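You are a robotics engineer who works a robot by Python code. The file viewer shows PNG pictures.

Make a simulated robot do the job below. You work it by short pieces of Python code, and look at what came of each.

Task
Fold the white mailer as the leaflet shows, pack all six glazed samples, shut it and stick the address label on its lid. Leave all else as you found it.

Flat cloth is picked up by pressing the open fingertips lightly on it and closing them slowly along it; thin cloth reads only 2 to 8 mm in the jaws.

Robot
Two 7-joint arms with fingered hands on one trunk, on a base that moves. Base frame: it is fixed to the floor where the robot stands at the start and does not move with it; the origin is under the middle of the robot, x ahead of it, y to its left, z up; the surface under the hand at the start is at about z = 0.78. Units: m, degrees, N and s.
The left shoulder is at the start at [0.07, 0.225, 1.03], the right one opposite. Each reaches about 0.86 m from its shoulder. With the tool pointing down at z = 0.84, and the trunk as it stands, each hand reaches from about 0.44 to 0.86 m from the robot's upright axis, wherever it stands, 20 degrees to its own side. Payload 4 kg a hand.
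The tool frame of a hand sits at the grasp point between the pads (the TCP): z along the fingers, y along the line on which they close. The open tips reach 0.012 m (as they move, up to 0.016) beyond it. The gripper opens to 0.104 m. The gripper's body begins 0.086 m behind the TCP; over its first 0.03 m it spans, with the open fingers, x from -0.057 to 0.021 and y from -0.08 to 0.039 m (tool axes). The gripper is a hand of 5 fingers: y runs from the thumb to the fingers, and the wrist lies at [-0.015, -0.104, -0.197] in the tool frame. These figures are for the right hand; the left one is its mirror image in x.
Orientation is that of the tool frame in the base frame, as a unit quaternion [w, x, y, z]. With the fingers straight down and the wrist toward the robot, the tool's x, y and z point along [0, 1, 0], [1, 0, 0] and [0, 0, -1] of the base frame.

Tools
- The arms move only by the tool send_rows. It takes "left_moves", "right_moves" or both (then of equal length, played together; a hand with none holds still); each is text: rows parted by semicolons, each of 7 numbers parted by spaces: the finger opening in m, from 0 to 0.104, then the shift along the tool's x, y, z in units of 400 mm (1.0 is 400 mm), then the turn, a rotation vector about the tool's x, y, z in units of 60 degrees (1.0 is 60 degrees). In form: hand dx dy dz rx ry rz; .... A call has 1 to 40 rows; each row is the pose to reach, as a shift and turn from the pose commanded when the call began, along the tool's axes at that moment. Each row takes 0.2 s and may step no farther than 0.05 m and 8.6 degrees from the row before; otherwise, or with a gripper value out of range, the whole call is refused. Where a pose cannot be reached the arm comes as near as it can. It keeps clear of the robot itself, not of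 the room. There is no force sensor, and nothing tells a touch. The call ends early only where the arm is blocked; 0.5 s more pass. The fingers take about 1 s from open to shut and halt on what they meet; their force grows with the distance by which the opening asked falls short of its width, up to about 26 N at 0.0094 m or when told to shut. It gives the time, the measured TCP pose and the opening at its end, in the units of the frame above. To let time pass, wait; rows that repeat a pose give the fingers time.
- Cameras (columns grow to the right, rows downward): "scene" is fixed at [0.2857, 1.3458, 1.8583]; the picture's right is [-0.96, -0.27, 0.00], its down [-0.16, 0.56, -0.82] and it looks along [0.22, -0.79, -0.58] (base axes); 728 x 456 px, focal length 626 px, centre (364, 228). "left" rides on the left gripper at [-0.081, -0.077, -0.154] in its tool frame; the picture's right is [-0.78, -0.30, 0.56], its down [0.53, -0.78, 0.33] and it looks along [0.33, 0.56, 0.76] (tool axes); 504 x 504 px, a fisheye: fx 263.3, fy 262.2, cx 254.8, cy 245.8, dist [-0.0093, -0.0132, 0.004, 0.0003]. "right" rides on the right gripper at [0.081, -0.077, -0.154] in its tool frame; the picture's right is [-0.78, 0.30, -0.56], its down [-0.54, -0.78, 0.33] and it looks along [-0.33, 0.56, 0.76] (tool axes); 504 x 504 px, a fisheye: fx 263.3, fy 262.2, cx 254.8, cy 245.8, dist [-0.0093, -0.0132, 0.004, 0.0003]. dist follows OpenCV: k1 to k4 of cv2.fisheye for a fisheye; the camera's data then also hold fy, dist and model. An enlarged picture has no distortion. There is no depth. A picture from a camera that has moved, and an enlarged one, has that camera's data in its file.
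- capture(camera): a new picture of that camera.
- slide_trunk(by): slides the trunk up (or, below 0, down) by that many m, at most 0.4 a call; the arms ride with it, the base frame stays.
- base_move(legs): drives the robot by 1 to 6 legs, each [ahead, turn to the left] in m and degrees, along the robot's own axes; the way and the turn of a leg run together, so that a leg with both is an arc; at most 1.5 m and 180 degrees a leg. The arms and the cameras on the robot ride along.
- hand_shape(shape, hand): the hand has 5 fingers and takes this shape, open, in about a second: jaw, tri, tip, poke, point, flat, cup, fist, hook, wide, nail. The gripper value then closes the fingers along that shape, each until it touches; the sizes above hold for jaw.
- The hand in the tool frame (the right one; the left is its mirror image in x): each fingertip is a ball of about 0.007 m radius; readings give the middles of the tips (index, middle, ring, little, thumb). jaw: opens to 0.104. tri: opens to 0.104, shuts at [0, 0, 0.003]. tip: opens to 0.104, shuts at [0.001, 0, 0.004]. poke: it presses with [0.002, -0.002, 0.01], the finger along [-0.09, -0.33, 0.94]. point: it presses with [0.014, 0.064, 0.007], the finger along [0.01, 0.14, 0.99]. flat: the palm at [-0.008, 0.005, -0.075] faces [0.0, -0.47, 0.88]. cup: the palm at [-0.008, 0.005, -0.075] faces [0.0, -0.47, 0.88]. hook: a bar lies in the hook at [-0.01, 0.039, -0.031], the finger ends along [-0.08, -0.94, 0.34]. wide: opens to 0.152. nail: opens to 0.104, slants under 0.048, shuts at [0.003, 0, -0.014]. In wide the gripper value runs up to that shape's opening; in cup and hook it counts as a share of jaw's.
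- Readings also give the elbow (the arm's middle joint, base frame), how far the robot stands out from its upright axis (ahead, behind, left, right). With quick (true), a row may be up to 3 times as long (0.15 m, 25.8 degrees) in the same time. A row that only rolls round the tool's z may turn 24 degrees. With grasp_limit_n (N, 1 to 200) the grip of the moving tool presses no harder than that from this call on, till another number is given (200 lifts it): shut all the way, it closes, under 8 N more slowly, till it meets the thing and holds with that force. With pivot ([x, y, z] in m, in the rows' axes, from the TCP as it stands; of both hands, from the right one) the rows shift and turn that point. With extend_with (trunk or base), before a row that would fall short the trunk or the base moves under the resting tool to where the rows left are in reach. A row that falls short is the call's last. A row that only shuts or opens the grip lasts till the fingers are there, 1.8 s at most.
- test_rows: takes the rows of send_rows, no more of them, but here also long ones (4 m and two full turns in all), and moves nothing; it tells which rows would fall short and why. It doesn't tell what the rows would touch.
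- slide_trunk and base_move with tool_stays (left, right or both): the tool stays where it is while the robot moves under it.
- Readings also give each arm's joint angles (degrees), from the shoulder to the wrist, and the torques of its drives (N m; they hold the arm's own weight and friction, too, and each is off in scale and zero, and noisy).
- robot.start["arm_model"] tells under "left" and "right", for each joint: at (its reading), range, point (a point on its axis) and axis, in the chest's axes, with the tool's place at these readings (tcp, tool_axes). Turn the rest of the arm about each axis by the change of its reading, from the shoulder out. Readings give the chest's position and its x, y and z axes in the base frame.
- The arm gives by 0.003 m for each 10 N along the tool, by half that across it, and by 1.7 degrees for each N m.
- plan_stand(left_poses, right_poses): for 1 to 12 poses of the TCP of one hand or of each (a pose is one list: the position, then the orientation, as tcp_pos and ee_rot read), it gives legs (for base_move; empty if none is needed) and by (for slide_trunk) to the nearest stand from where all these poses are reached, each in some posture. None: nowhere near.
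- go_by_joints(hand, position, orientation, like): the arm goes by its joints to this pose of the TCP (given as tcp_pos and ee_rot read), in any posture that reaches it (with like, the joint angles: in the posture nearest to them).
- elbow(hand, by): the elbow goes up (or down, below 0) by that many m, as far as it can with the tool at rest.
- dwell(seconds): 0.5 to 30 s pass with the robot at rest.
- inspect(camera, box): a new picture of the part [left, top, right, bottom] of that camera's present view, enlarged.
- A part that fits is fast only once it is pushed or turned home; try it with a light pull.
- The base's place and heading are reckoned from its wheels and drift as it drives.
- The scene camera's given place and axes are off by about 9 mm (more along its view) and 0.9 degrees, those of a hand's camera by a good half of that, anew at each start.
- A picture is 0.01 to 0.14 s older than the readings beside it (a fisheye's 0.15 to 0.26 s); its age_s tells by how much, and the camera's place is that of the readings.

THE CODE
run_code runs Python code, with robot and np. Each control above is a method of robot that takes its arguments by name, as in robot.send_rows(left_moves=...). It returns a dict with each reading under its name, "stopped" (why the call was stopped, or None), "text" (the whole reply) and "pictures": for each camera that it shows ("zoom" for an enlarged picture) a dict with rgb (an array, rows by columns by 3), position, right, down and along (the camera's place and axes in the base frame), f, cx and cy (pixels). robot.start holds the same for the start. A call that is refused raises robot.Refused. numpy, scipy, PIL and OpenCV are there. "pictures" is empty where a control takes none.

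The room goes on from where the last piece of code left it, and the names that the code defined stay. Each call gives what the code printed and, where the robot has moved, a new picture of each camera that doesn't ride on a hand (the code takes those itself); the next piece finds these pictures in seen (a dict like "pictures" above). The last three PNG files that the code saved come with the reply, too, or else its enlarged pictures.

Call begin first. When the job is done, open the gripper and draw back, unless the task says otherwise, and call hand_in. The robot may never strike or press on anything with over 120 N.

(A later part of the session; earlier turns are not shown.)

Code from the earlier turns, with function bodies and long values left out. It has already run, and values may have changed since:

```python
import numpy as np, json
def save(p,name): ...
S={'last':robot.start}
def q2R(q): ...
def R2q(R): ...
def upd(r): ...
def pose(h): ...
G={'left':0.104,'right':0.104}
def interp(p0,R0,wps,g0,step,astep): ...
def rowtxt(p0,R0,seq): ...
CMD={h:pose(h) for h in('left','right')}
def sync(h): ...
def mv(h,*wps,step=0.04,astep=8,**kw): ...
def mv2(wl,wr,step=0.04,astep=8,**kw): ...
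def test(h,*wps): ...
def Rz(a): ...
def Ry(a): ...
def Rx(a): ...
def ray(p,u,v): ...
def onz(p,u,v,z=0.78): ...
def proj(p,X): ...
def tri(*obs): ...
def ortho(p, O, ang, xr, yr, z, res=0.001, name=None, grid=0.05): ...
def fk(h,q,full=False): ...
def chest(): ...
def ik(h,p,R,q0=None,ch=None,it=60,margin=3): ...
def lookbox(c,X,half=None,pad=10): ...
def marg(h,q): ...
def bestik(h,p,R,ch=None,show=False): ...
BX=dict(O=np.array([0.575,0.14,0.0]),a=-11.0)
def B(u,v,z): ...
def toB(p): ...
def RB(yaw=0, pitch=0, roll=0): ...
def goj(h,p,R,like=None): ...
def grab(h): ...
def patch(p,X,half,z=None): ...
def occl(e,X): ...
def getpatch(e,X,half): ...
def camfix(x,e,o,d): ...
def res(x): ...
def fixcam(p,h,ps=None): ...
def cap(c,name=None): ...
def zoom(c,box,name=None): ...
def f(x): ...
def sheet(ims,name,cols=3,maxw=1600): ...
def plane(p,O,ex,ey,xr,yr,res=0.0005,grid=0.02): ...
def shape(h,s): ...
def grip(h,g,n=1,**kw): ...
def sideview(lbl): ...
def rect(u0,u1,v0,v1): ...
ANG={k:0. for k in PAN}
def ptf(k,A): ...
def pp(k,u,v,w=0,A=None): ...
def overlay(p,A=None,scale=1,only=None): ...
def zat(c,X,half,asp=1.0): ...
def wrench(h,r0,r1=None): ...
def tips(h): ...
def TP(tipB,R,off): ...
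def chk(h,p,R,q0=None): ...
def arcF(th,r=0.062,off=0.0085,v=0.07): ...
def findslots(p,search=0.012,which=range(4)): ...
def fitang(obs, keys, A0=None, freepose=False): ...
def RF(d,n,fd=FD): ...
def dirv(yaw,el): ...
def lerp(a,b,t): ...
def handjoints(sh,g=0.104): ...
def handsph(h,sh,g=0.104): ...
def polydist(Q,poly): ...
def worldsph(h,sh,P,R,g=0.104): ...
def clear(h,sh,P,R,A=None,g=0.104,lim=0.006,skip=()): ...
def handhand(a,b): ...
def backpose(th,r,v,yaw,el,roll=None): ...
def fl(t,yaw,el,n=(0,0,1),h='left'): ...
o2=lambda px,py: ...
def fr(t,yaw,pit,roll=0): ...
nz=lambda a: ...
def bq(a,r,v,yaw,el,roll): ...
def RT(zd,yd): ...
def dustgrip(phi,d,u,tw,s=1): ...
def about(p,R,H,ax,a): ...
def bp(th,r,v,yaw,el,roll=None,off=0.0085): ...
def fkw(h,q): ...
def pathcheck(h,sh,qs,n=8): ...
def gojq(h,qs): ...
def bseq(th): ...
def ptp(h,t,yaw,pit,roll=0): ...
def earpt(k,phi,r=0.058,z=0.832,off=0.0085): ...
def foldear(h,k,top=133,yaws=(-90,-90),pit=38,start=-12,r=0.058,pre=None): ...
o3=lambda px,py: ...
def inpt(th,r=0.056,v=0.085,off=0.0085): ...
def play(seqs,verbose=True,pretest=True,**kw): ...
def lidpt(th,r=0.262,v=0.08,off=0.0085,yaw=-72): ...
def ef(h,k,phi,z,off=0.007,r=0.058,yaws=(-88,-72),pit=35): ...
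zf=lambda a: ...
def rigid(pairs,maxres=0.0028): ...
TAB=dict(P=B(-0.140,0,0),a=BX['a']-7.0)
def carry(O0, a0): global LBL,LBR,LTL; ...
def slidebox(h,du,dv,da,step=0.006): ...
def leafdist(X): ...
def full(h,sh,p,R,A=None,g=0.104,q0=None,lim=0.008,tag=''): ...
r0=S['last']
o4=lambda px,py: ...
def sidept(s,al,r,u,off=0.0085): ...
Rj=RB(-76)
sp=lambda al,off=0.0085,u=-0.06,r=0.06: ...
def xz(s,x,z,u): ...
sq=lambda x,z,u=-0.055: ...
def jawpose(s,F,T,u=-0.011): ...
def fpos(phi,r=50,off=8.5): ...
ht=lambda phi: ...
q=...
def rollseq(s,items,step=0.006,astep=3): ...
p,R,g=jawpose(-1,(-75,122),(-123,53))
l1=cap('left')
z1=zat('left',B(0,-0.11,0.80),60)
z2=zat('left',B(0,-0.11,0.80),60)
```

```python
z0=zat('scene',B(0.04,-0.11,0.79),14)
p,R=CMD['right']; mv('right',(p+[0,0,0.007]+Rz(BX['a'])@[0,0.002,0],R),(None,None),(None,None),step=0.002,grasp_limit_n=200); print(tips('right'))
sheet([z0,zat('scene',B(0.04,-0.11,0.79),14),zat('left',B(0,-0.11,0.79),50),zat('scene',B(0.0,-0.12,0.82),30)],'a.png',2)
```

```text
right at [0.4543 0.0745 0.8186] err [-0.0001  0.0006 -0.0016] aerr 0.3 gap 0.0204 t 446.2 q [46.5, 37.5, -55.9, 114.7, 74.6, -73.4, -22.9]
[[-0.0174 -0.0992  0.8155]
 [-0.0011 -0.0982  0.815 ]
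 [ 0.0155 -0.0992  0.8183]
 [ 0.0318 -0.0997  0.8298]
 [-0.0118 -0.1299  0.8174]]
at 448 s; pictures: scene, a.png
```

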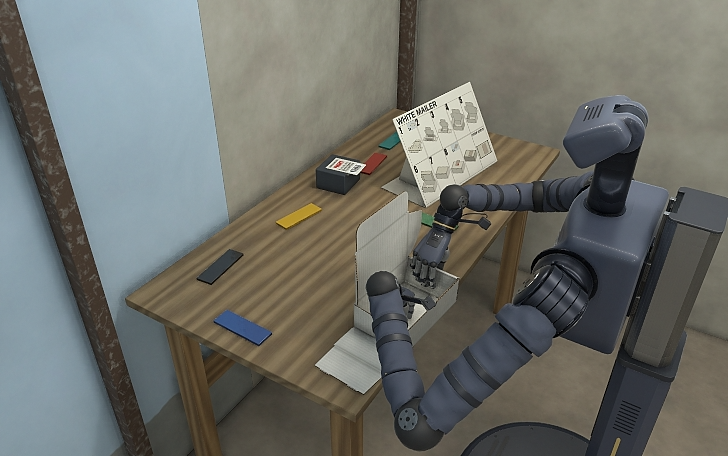

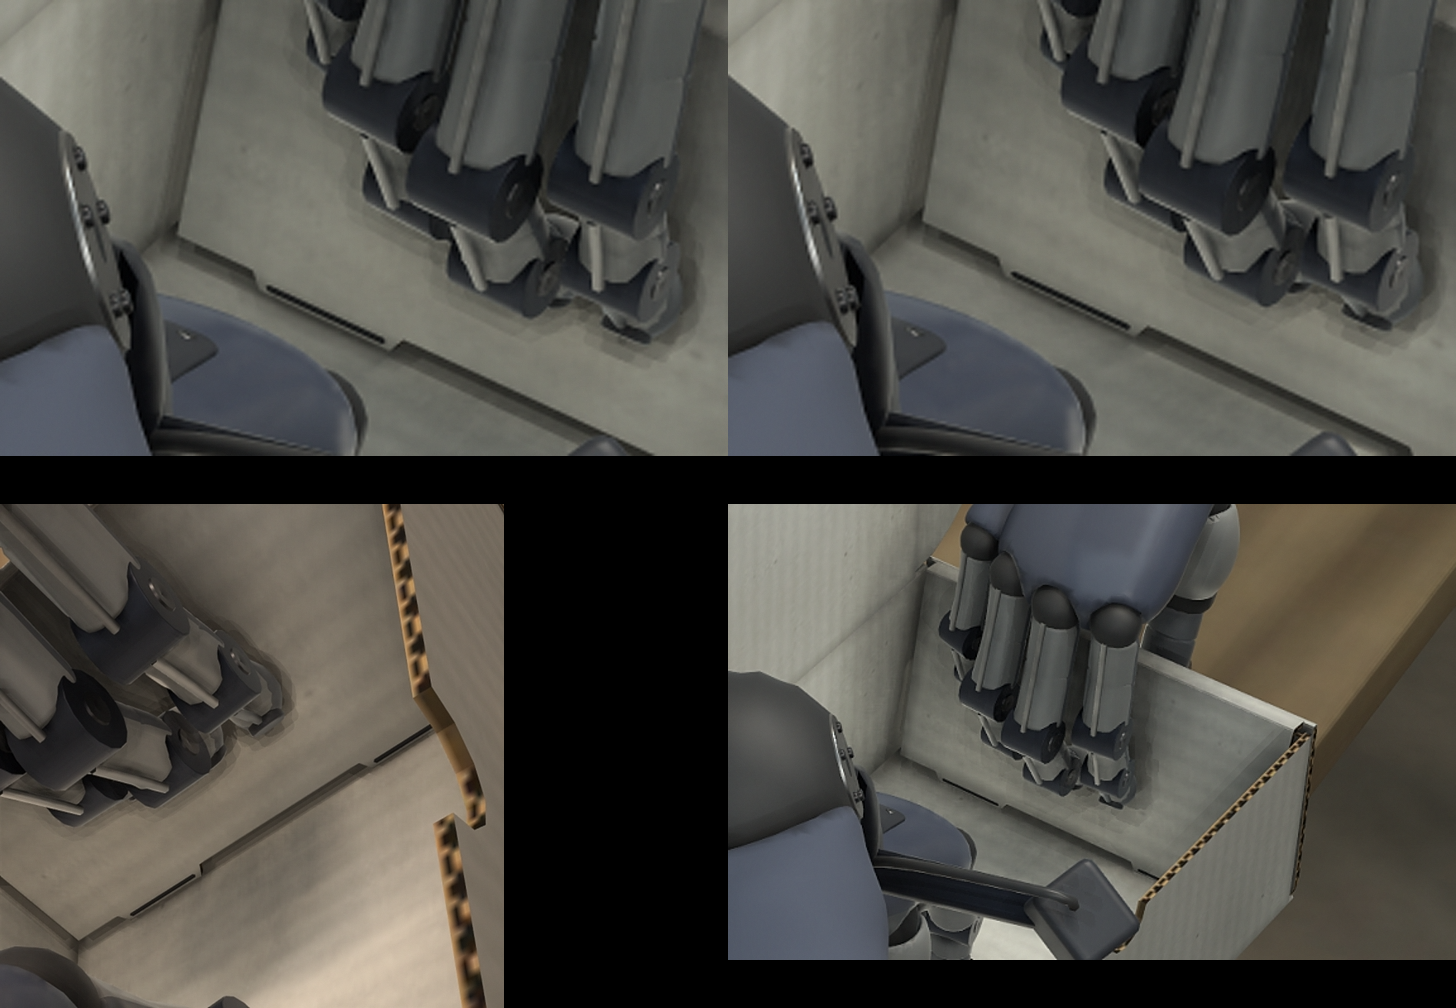

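```python
p0,R0=CMD['right']; T=tips('right')[4]
for a in(3,6,9,12):
    mv('right',about(p0,R0,T,(1,0,0),a),(None,None),astep=1.5,verbose=False); t=tips('right'); print(a,S['last']['right_finger_gap'],t[0],t[4],toB(pose('right')[0]-CMD['right'][0]+BX['O']))
    if S['last']['right_finger_gap']<0.013: break
sheet([zat('scene',B(0.0,-0.12,0.82),30),zat('left',B(0,-0.11,0.79),50)],'a.png',2)
```

```text
3 0.0089 [-0.0156 -0.1105  0.8171] [-0.009  -0.1276  0.8172] [ 0.0017 -0.002  -0.0011]
at 449 s; pictures: scene, a.png
```

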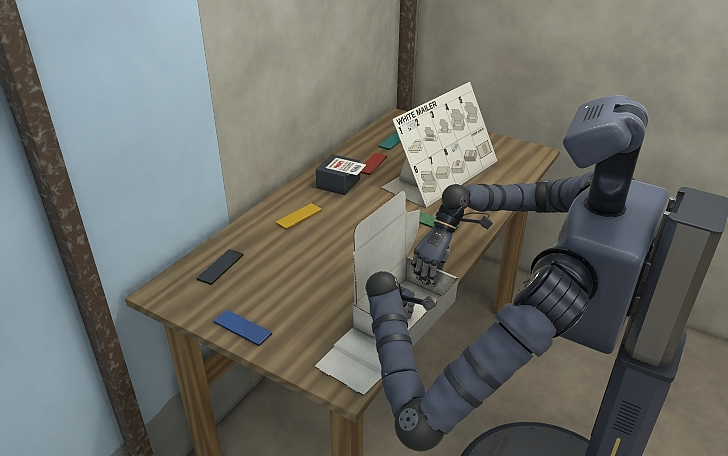

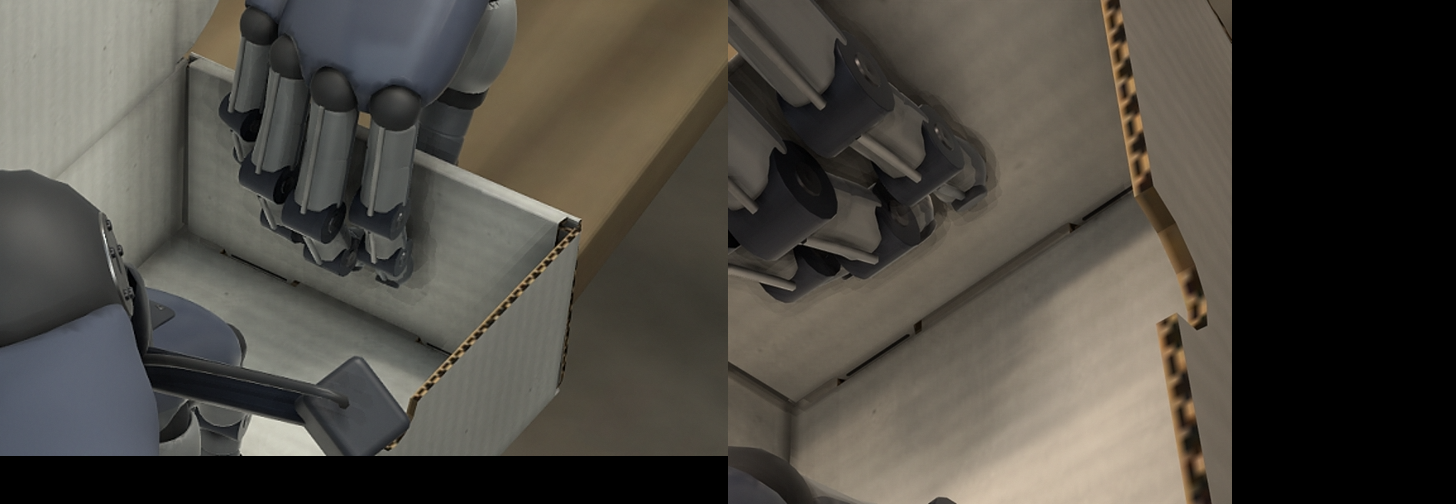

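```python
mv('right',about(p0,R0,T,(1,0,0),-1),(None,None),astep=1.5)
grip('right',0.02,3); grip('right',0.036,3,verbose=False)
p,R=CMD['right']; mv('right',(p+[0,0,0.075],R),step=0.015); upd(robot.dwell(seconds=1))
sheet([zat('scene',B(0.0,-0.12,0.82),30),zat('left',B(0,-0.11,0.80),60)],'a.png',2)
```

```text
right at [0.4551 0.0716 0.8177] err [ 0.0007 -0.0023 -0.0023] aerr 0.2 gap 0.0085 t 450.8 q [47.0, 37.2, -56.2, 114.5, 74.1, -74.4, -22.4]
right at [0.4557 0.0738 0.82  ] err [ 0.0013 -0.0001 -0.    ] aerr 0.4 gap 0.0194 t 452.2 q [47.0, 37.2, -56.1, 114.7, 74.1, -74.3, -22.1]
right at [0.4549 0.0744 0.8954] err [0.0005 0.0005 0.0004] aerr 0.1 gap 0.0361 t 454.9 q [55.9, 36.4, -53.2, 117.3, 81.1, -80.8, -15.9]
at 456 s; pictures: scene, a.png
```

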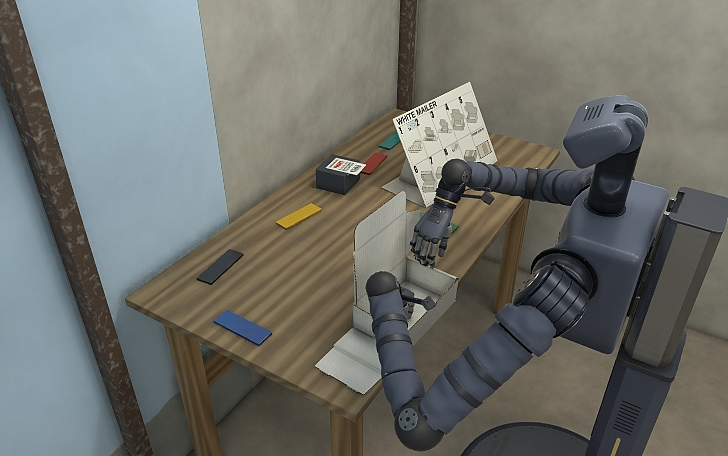

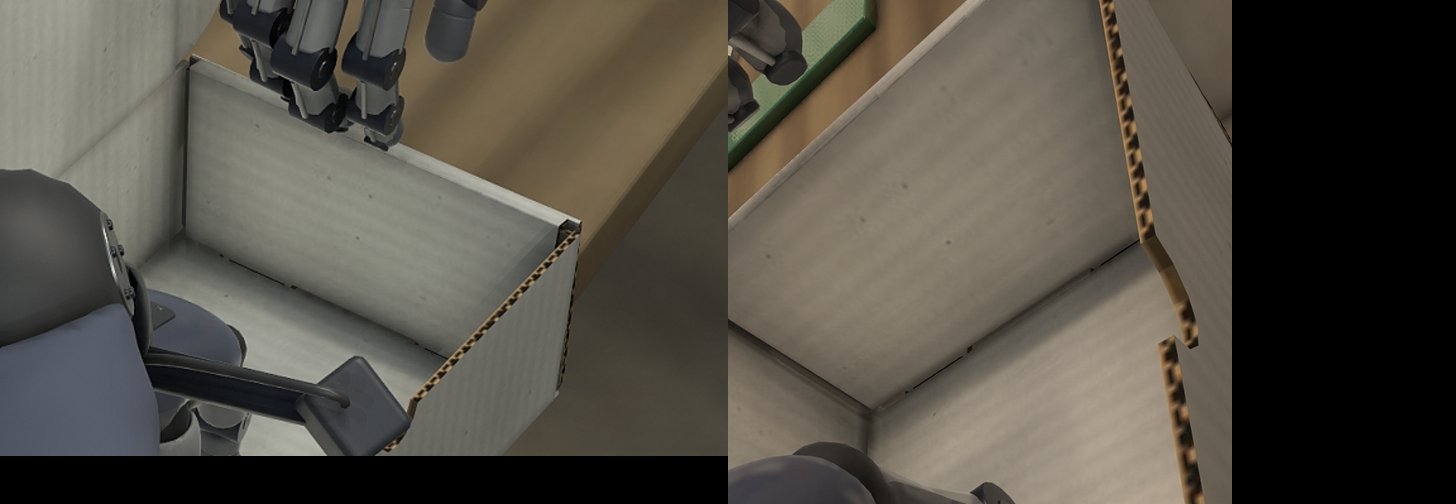

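```python
ANG.update(sR=90,spR=90,iR=90,eFR=90,eBR=90,front=90,back=90)
p,R=CMD['left']; mv('left',(p+[0,0,0.012],R),(B(-0.03,0.052,0.90),R),(B(-0.05,0.2,0.96),RB(-65)),step=0.02)
upd(robot.dwell(seconds=0.5)); pl=cap('left');pr=cap('right')
sheet([overlay(pl,scale=1.5),overlay(pr,scale=1.5)],'a.png',2); ortho(pr,BX['O'],BX['a'],(-0.15,0.15),(-0.2,0.3),0.8605,0.0005,'b.png',0.02); ortho(pl,BX['O'],BX['a'],(-0.15,0.15),(-0.2,0.3),0.784,0.0005,'c.png',0.02)
print(toB(chest()[0]),BX,TAB)
```

```text
left at [0.5316 0.3852 0.9615] err [0.0017 0.0013 0.0015] aerr 0.4 gap 0.0697 t 459.3 q [31.2, 65.5, -11.1, 121.7, 100.4, -86.4, -26.8]
[-0.4343 -0.0967  1.1182] {'O': array([0.5059, 0.1791, 0.    ]), 'a': np.float64(-20.71093280242001)} {'P': array([0.4299, 0.1432, 0.    ]), 'a': np.float64(-15.71690575882095)}
at 460 s; pictures: scene, a.png, b.png, c.png
```

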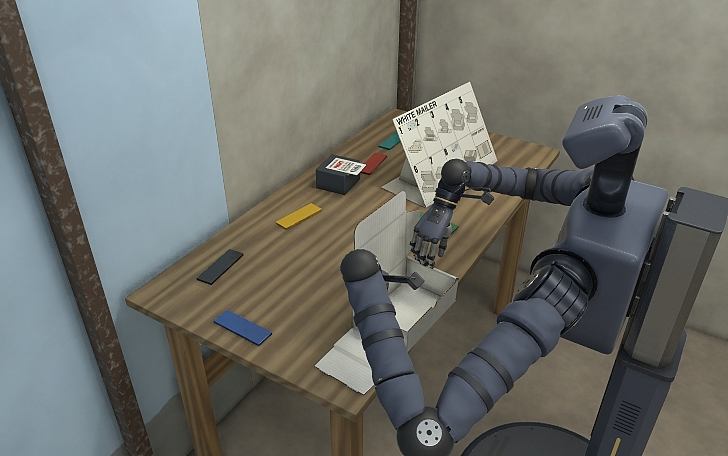

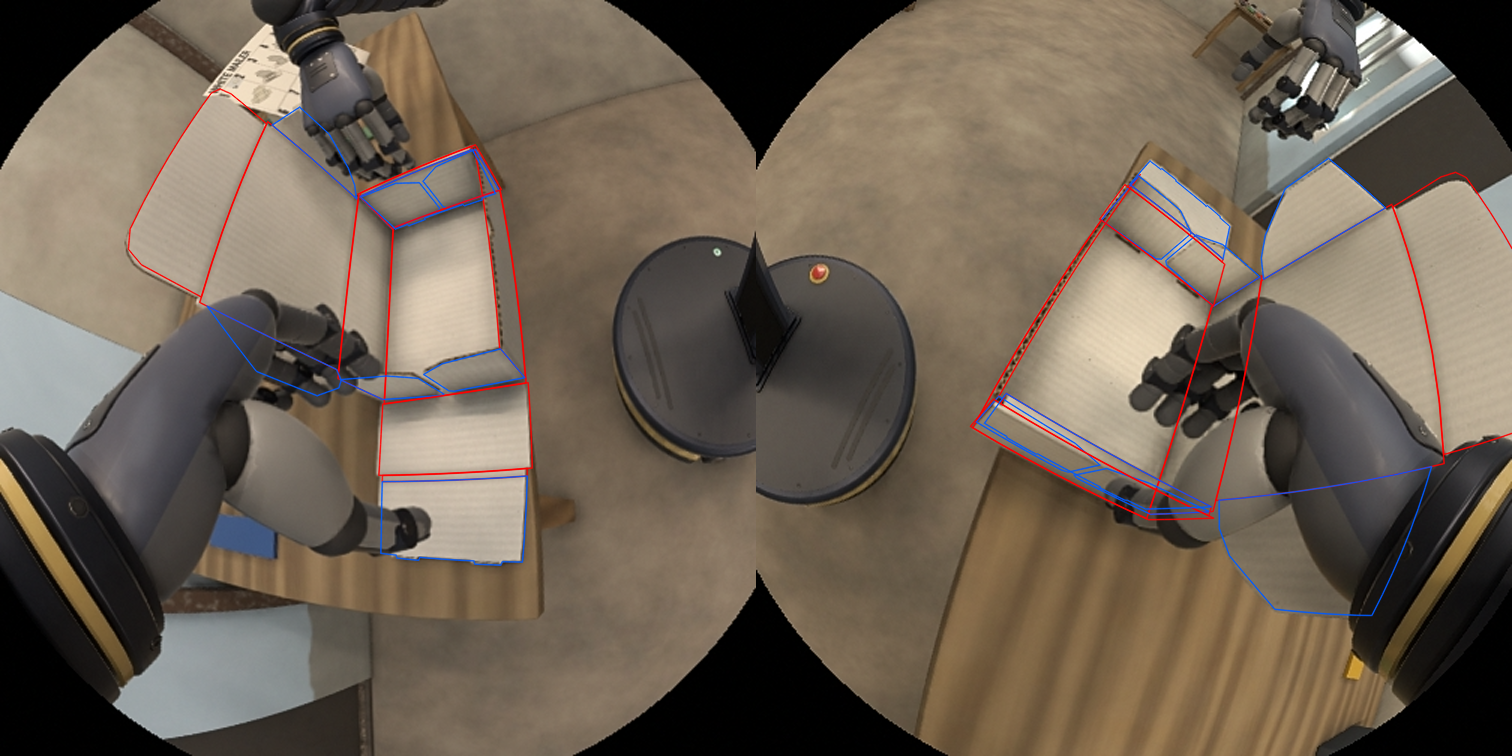

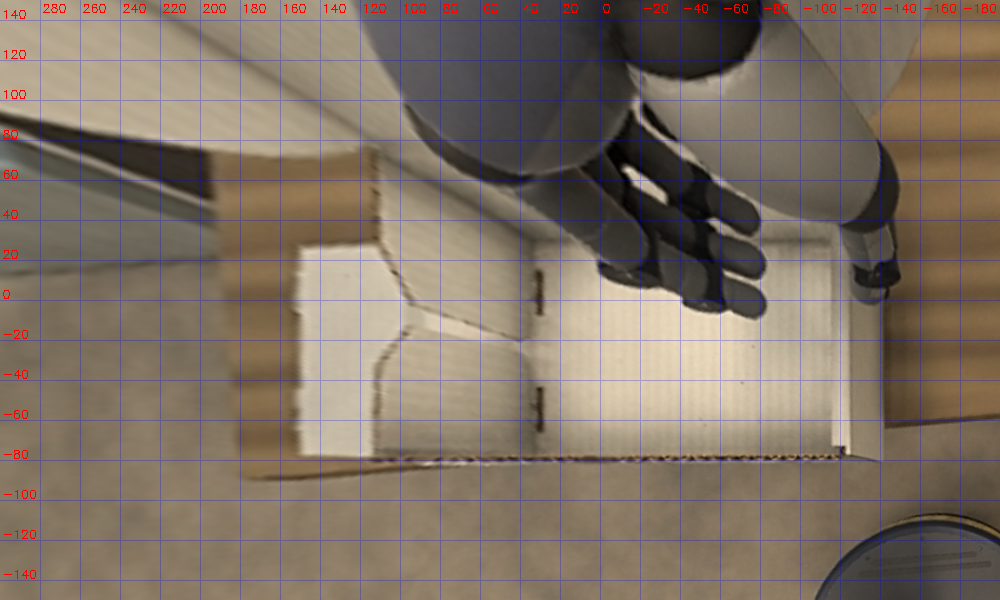

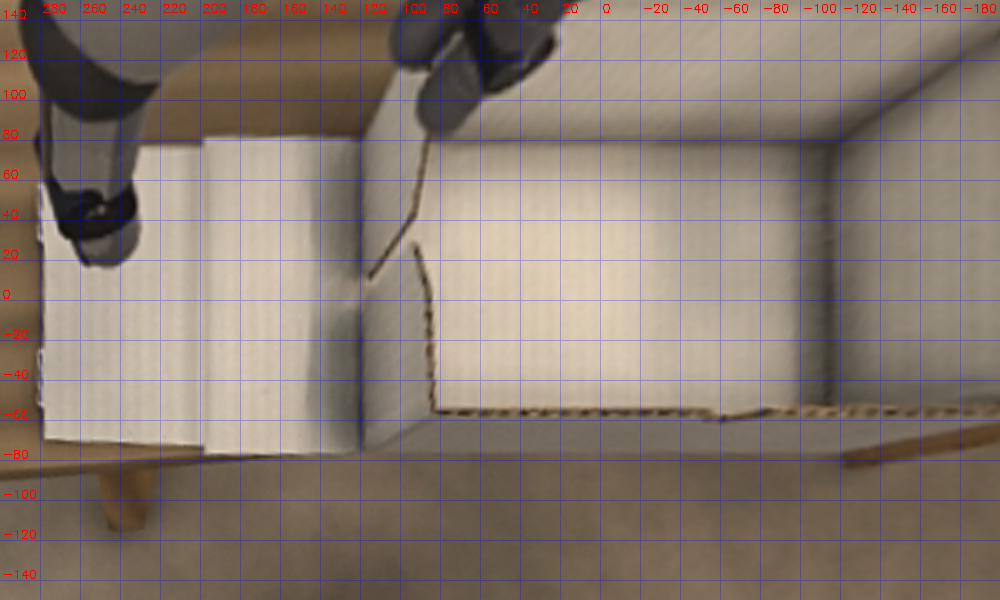

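```python
mv('right',(B(-0.011,-0.119,0.90),RB(90)),(B(-0.011,-0.119,0.832),RB(90)),step=0.015); grip('right',0.0,grasp_limit_n=8)
slidebox('right',0,0,11,step=0.005)
upd(robot.dwell(seconds=0.5)); pl=cap('left');pr=cap('right')
sheet([overlay(pl,scale=1.5),overlay(pr,scale=1.5)],'a.png',2); ortho(pl,BX['O'],BX['a'],(-0.15,0.15),(-0.2,0.3),0.784,0.0005,'c.png',0.02);
```

```text
right at [0.4534 0.0714 0.83  ] err [-0.0002 -0.0003 -0.002 ] aerr 0.1 gap 0.0361 t 461.9 q [47.3, 38.8, -55.1, 116.1, 76.4, -73.0, -22.5]
right at [0.4535 0.0714 0.83  ] err [-0.0001 -0.0003 -0.002 ] aerr 0.2 gap 0.0062 t 463.6 q [47.3, 38.8, -55.1, 116.1, 76.4, -73.0, -22.5]
right at [0.4767 0.0642 0.8325] err [0.0017 0.0005 0.0005] aerr 0.4 gap 0.0049 t 466.3 q [50.8, 35.3, -55.3, 106.5, 84.7, -77.2, -38.0]
at 467 s; pictures: scene, a.png, c.png
```

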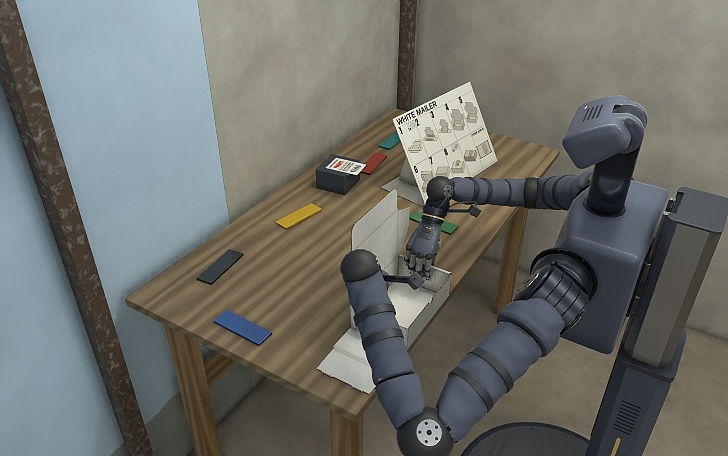

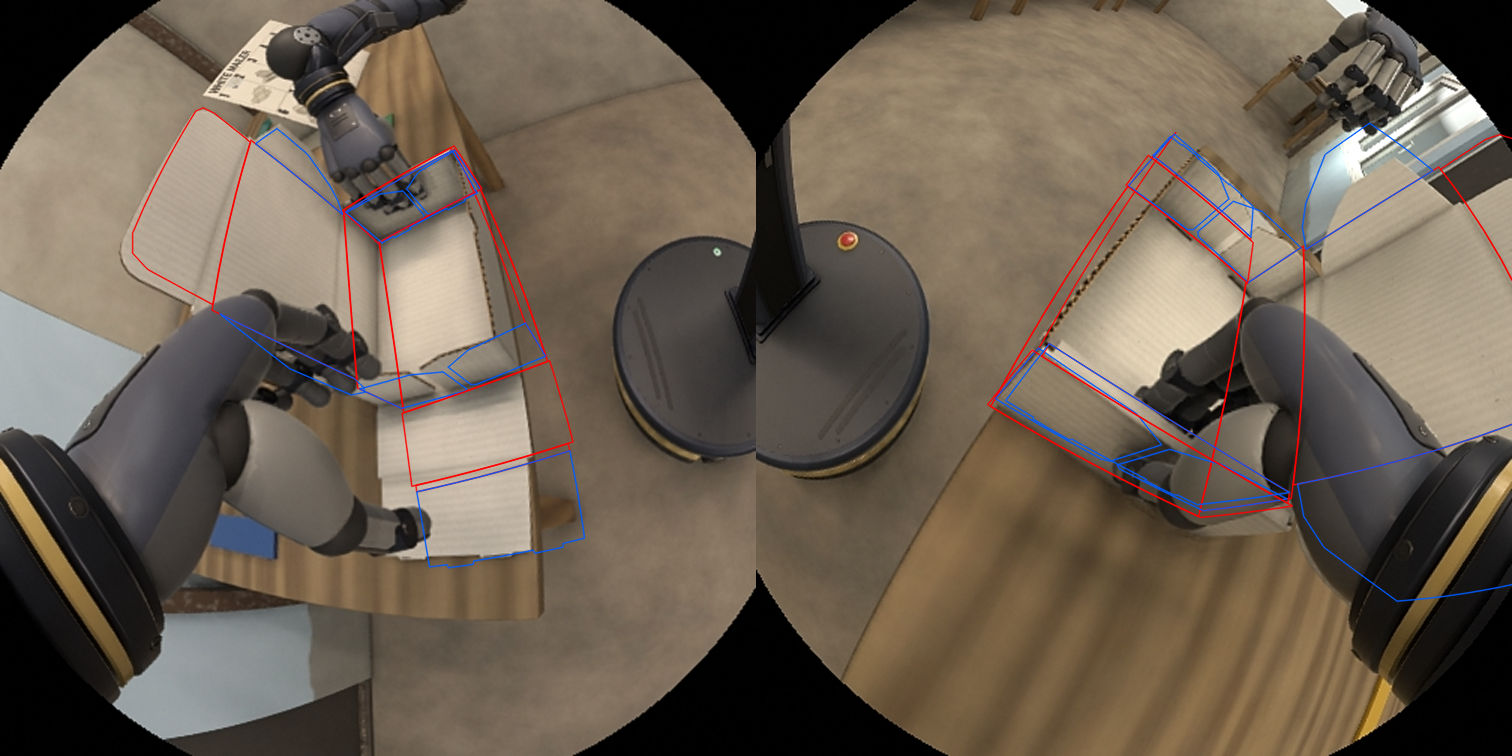

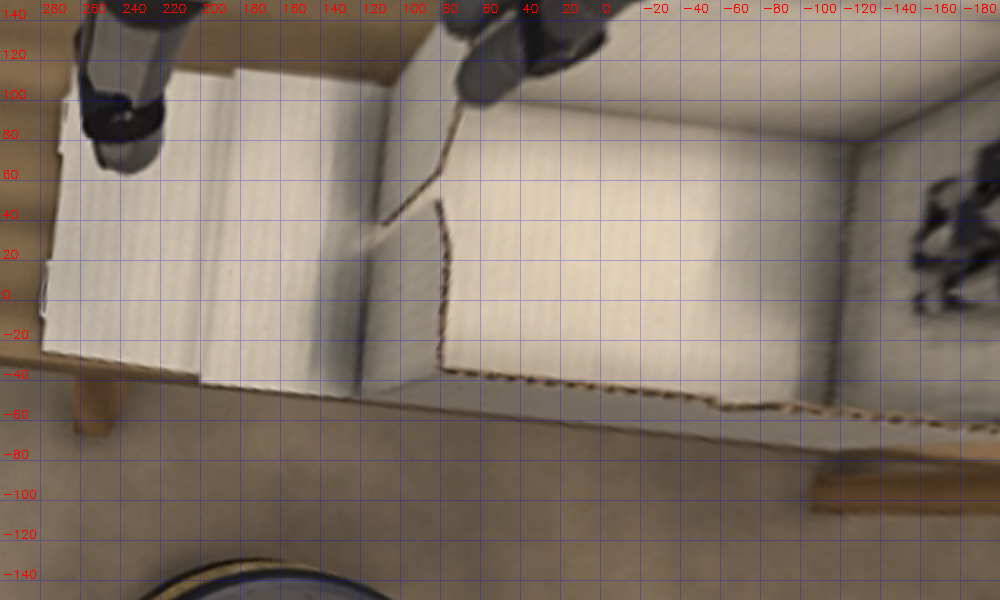

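```python
o5=lambda px,py:np.array([0.15-py*0.0005,0.3-px*0.0005])
rigid([((-.071,.279),o5(43,351)),((-.0785,.1985),o5(201,383)),((.0785,.1985),o5(235,68)),((.075,-.114),o5(853,146))],0.005); print(BX)
slidebox('right',-0.033,0,2,step=0.005)
upd(robot.dwell(seconds=0.5)); pl=cap('left');pr=cap('right')
sheet([overlay(pl,scale=1.5),overlay(pr,scale=1.5)],'a.png',2); ortho(pl,BX['O'],BX['a'],(-0.15,0.15),(-0.2,0.3),0.784,0.0005,'c.png',0.02);
```

```text
n 4 shift mm [15.2412 -6.0597] turn -6.24 resid mm 1.2
{'O': array([0.5199, 0.1706, 0.    ]), 'a': np.float64(-15.948168611833824)}
right at [0.4478 0.0716 0.8312] err [ 0.0007  0.0004 -0.0008] aerr 0.4 gap 0.0048 t 468.5 q [49.0, 37.3, -55.5, 112.2, 84.3, -76.8, -36.4]
at 469 s; pictures: scene, a.png, c.png
```

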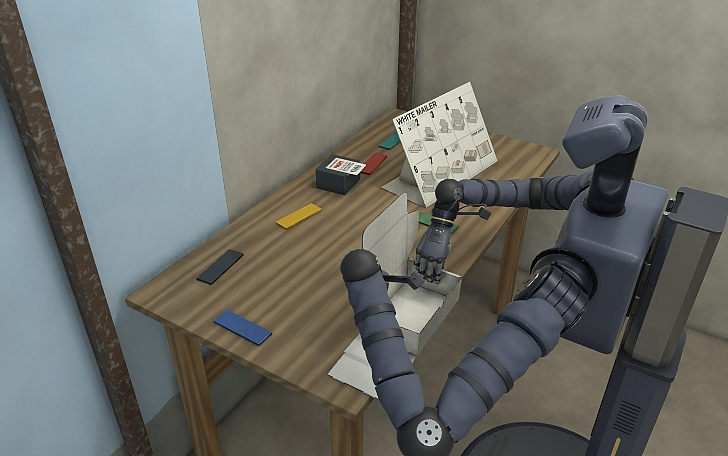

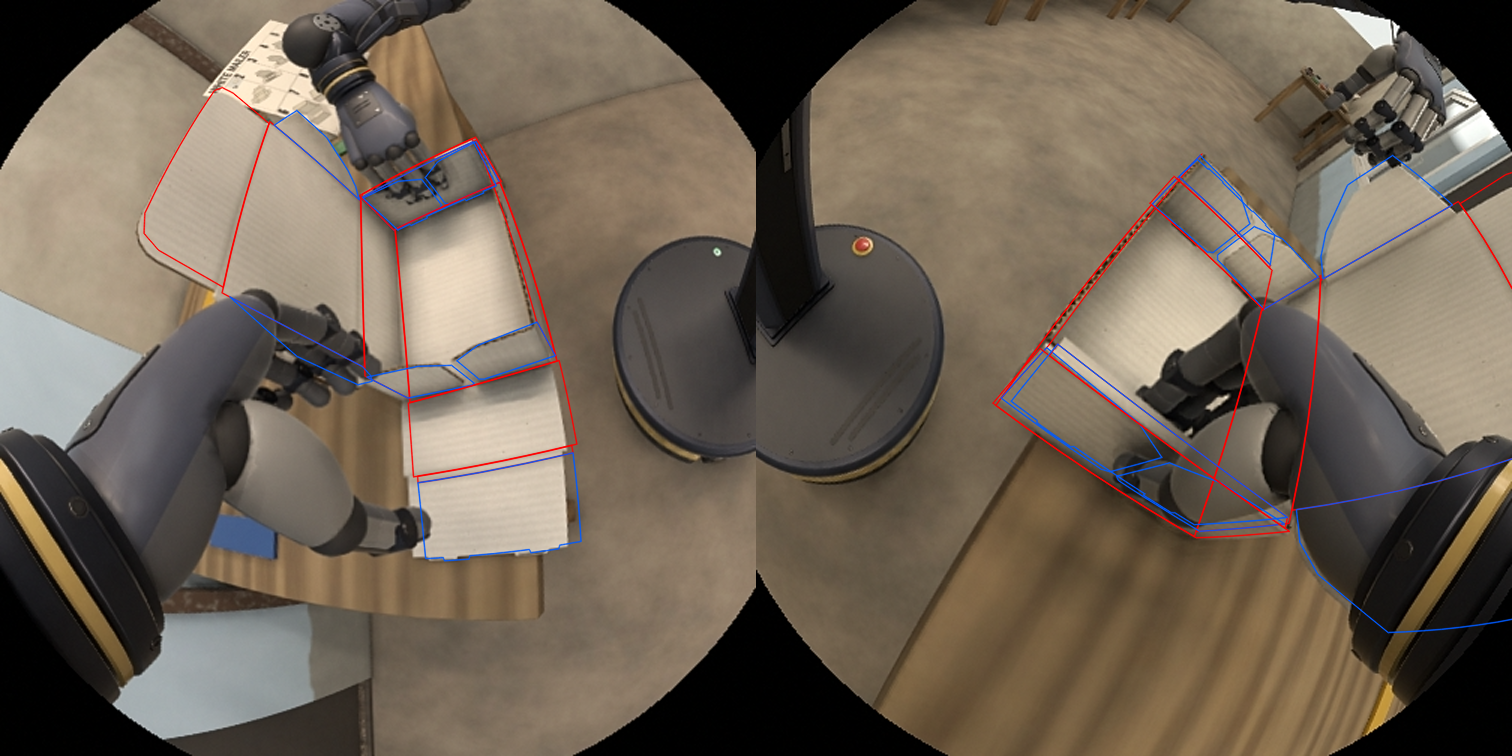

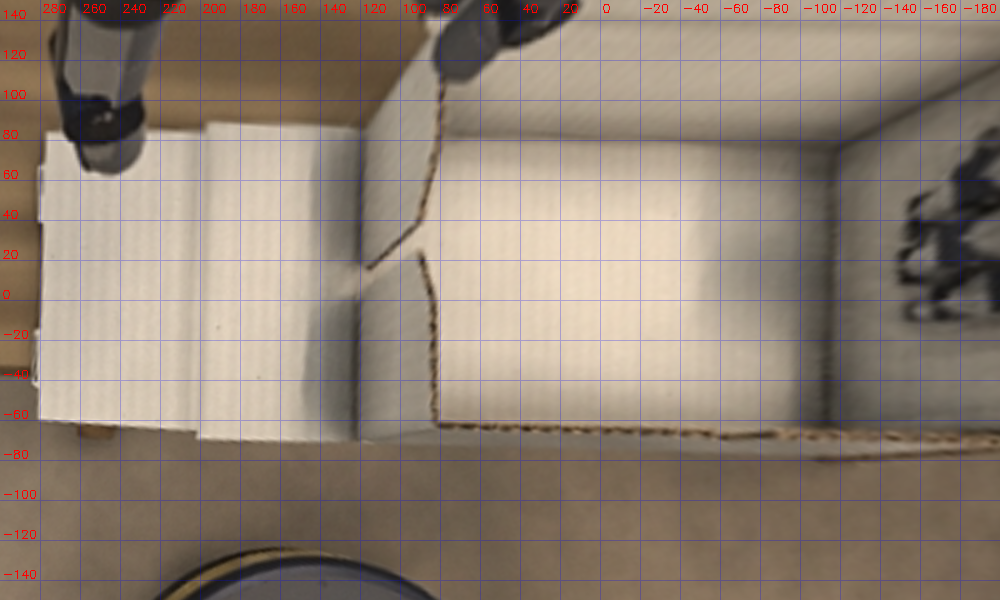

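```python
grip('right',0.04,3,verbose=False); p,R=CMD['right']; mv('right',(p+[0,0,0.075],R),step=0.02,verbose=False)
upd(robot.dwell(seconds=0.3)); pl=cap('left')
rigid([((-.071,.279),o5(39,419)),((.071,.279),o5(47,132)),((-.0785,.1985),o5(198,438)),((.0785,.1985),o5(207,123)),((.075,-.114),o5(838,146))],0.005)
Rj=RB(82)
mv('right',(B(-0.008,-0.045,0.91),Rj,0.07),(None,None),(None,None)); mv('right',(B(-0.008,-0.045,0.803),Rj),step=0.02); r0=S['last']; mv('right',(B(-0.008,-0.045,0.788),Rj),step=0.005); print(tips('right'),wrench('right',r0))
shape('left','point'); pl=cap('left'); pr=cap('right')
sheet([overlay(pl,scale=1.5),overlay(pr,scale=1.5)],'a.png',2)
def dustpt(s,lid,d,off,rl=0.247,dd=0.055):
    return toB(pp('dL' if s>0 else 'dR',rl*1000,s*(110+dd*1000),off*1000,dict(ANG,lid=lid,**{'dL' if s>0 else 'dR':d})))
q=None
for lid,d,off in((0,42,0.02),(0,42,0.0085),(-10,25,0.0085),(-20,5,0.0085),(-30,-15,0.0085)):
    t=dustpt(1,lid,d,off); q=full('left','point',*ptp('left',t,-5,10),dict(ANG,lid=lid,dL=d),q0=q,tag=np.round(t,3)); print(handhand(('left','point',*ptp('left',t,-5,10)),('right','jaw',*pose('right'),0.07)))
```

```text
Traceback (most recent call last):
  File "code91", line 3, in <module>
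    upd(robot.dwell(seconds=0.3)); pl=cap('left')
        ~~~~~~~~~~~^^^^^^^^^^^^^
Refused: 0.3 is not a number from 0.5 to 30
at 472 s; pictures: scene
```

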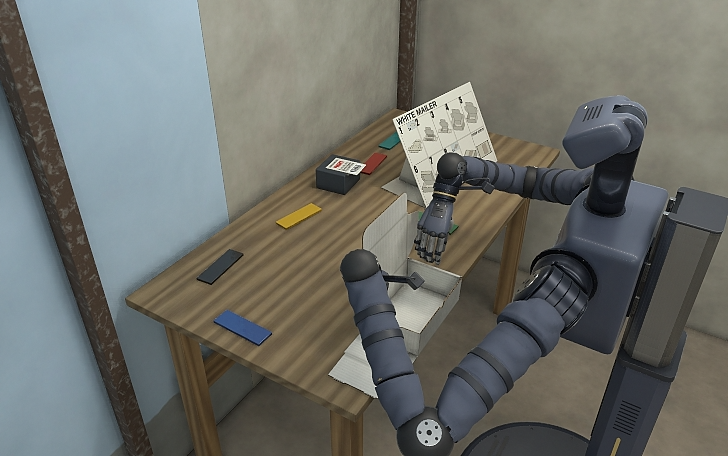

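```python
rigid([((-.071,.279),o5(39,419)),((.071,.279),o5(47,132)),((-.0785,.1985),o5(198,438)),((.0785,.1985),o5(207,123)),((.075,-.114),o5(838,146))],0.005)
Rj=RB(82)
mv('right',(B(-0.008,-0.045,0.91),Rj,0.07),(None,None),(None,None)); mv('right',(B(-0.008,-0.045,0.803),Rj),step=0.02); r0=S['last']; mv('right',(B(-0.008,-0.045,0.788),Rj),step=0.005); print(tips('right'),wrench('right',r0))
shape('left','point'); pl=cap('left'); pr=cap('right')
sheet([overlay(pl,scale=1.5),overlay(pr,scale=1.5)],'a.png',2)
def dustpt(s,lid,d,off,rl=0.247,dd=0.055):
    return toB(pp('dL' if s>0 else 'dR',rl*1000,s*(110+dd*1000),off*1000,dict(ANG,lid=lid,**{'dL' if s>0 else 'dR':d})))
q=None
for yaw,pit in((-20,20),(-45,15)):
  for lid,d,off in((0,42,0.02),(0,42,0.0085),(-10,25,0.0085),(-20,5,0.0085),(-30,-15,0.0085)):
    t=dustpt(1,lid,d,off,0.262); q=full('left','point',*ptp('left',t,yaw,pit),dict(ANG,lid=lid,dL=d),q0=q,tag=np.round(t,3)); print('    ',handhand(('left','point',*ptp('left',t,yaw,pit)),('right','jaw',*pose('right'),0.07)))
```

```text
n 5 shift mm [ 4.5947 -0.6256] turn -1.57 resid mm 2.4
right at [0.4743 0.1359 0.9101] err [ 0.0015 -0.0008  0.0001] aerr 0.2 gap 0.0717 t 473.4 q [59.4, 26.9, -56.4, 115.2, 75.3, -79.9, -6.2]
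right at [0.4733 0.1369 0.8019] err [ 0.0005  0.0002 -0.0011] aerr 0.2 gap 0.0717 t 475.0 q [48.1, 28.9, -62.4, 111.4, 66.0, -69.6, -14.0]
right at [0.4741 0.1363 0.7943] err [ 0.0013 -0.0004  0.0063] aerr 0.4 gap 0.071 t 476.0 q [47.3, 28.9, -62.7, 110.6, 65.3, -68.5, -15.0]
[[-0.0077 -0.0032  0.7906]
 [ 0.0101 -0.006   0.7914]
 [ 0.0268 -0.0072  0.795 ]
 [ 0.0393 -0.0109  0.8062]
 [-0.0128 -0.0896  0.7909]] [-0.8916 -0.9916 12.7446]
[0.025 0.137 0.969] [ -2  70   5 141  57 -58  30] UNREACH 0.042 leaf 656 armtab 270 {}
     ('idxD', 'palm', 162)
[0.033 0.145 0.969] [ -4  70   7 141  57 -57  30] UNREACH 0.034 leaf 661 armtab 271 {'dL': ('idxD', 0)}
     ('idxD', 'palm', 170)
[0.065 0.156 0.973] [  1  71   2 141  52 -58  34] UNREACH 0.011 leaf 664 armtab 271 {'dL': ('idxD', 0)}
     ('idxD', 'palm', 187)
[0.101 0.164 0.967] [ 10  70  -7 137  50 -57  33] m7 leaf 663 armtab 257 {'dL': ('idxD', 0)}
     ('thM', 'palm', 201)
[0.136 0.165 0.951] [ 18  65 -16 130  48 -57  29] m14 leaf 656 armtab 230 {'dL': ('idxD', 0)}
     ('thM', 'palm', 204)
[0.025 0.137 0.969] [ 13 100 -19 134  99 -27  -7] m9 leaf 656 armtab 287 {}
     ('idxD', 'palm', 162)
[0.033 0.145 0.969] [ 15  98 -20 132 100 -29 -10] m11 leaf 661 armtab 285 {'dL': ('idxM', -1)}
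     ('idxD', 'palm', 170)
[0.065 0.156 0.973] [ 14  84 -11 125  96 -45 -11] m18 leaf 664 armtab 285 {'dL': ('idxD', 0)}
     ('idxD', 'palm', 187)
[0.101 0.164 0.967] [ 23  71 -14 118  90 -57 -14] m26 leaf 663 armtab 256 {'dL': ('idxD', 0)}
     ('idxD', 'palm', 202)
[0.136 0.165 0.951] [ 30  64 -19 110  87 -60 -17] m33 leaf 656 armtab 226 {'dL': ('idxD', 0)}
     ('idxD', 'palm', 212)
at 478 s; pictures: scene, a.png
```

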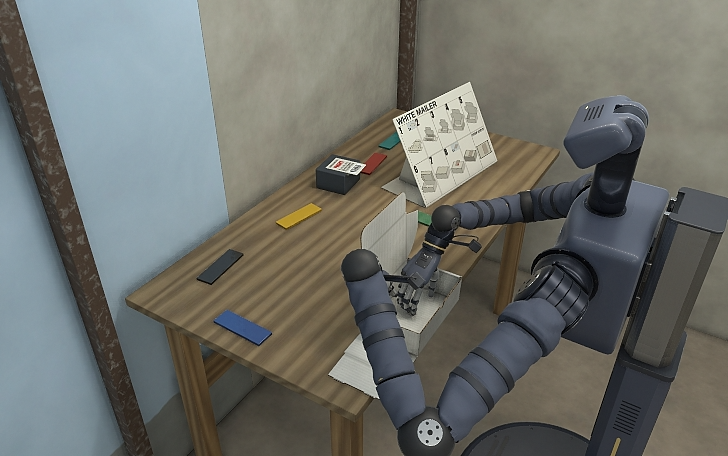

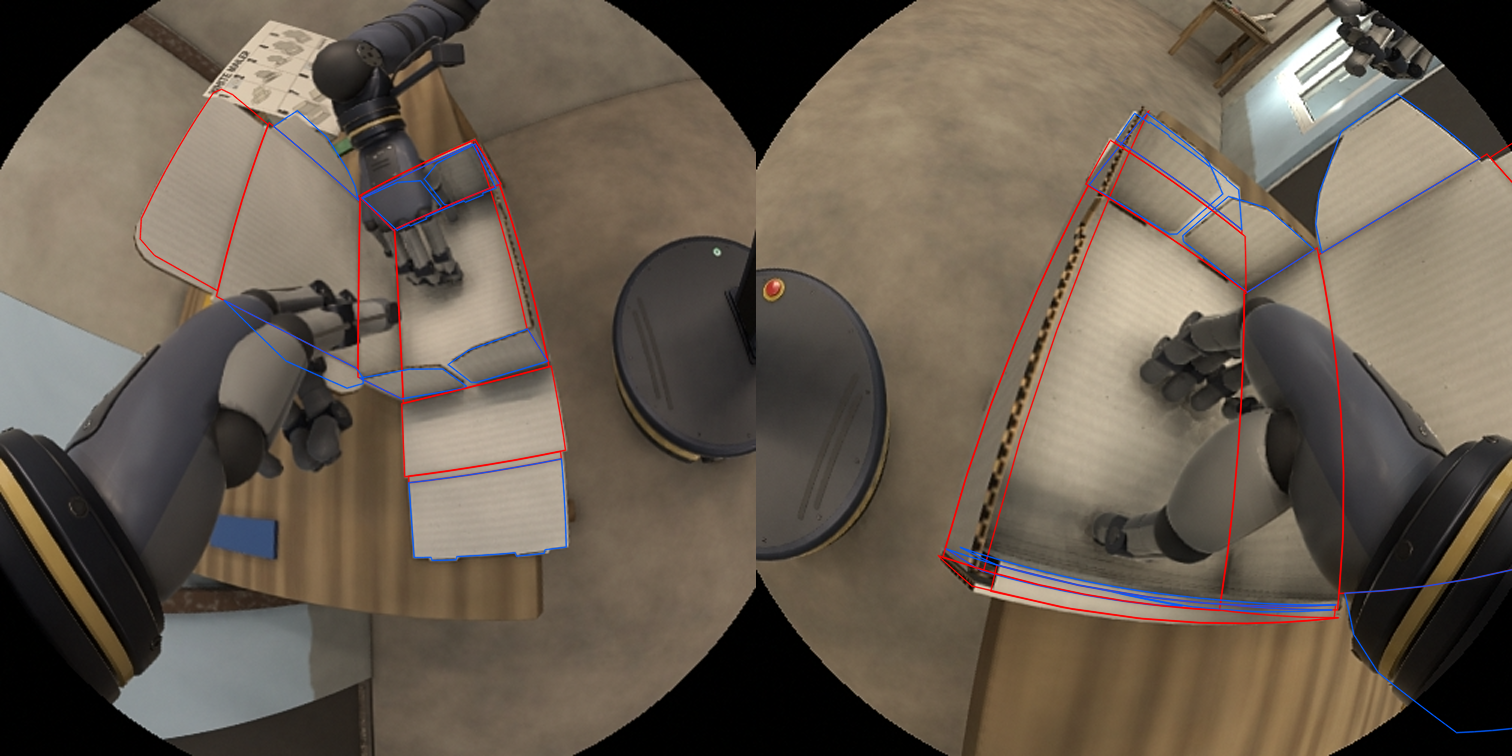

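```python
upd(robot.dwell(seconds=0.5)); print(S['last']['left_fingertips'],tips('left')[0]); ANG['front']=88
dp=lambda lid,d,off=0.0085:ptp('left',dustpt(1,lid,d,off,0.255,0.052),-48,13)
mv('left',ptp('left',(0.005,0.135,0.965),-52,10),dp(0,42,0.02),step=0.015)
mv('left',dp(0,42),dp(-10,27),dp(-20,10),dp(-30,-8),dp(-38,-18),step=0.008)
z1=zat('scene',B(0.1,0.05,0.9),65); r1=cap('right')
mv('left',dp(-25,0,0.012),dp(-10,15,0.02),ptp('left',(0.03,0.2,0.97),-55,13),step=0.012); upd(robot.dwell(seconds=1))
z2=zat('scene',B(0.1,0.05,0.9),65); A=dict(ANG,lid=-18,dL=10)
sheet([overlay(z1,dict(ANG,lid=-38,dL=-18)),overlay(z2,A)],'a.png',2); sheet([overlay(r1,dict(ANG,lid=-38,dL=-18)),overlay(cap('right'),A),overlay(cap('left'),A)],'b.png',3)
```

```text
[[-0.0143, 0.0622, -0.0008], [0.0105, -0.0079, -0.0578], [0.025, -0.0098, -0.0619], [0.0378, -0.0098, -0.067], [-0.0179, 0.0331, -0.0271]] [-0.0112  0.1451  0.9617]
left at [0.5392 0.3648 0.9448] err [ 0.001  -0.0001 -0.0002] aerr 0.4 gap 0.0 t 480.3 q [2.8, 67.0, 8.6, 131.8, 86.8, -63.8, -9.1]
left at [0.6606 0.3611 0.9202] err [0.0008 0.0022 0.0018] aerr 0.3 gap 0.0959 t 484.6 q [30.3, 55.9, -15.1, 106.0, 84.1, -68.3, -22.9]
left at [0.5664 0.4302 0.9545] err [-0.0001  0.0023  0.0015] aerr 0.2 gap 0.0959 t 487.9 q [-1.3, 66.5, 18.8, 118.6, 102.1, -72.3, -31.3]
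at 489 s; pictures: scene, a.png, b.png
```

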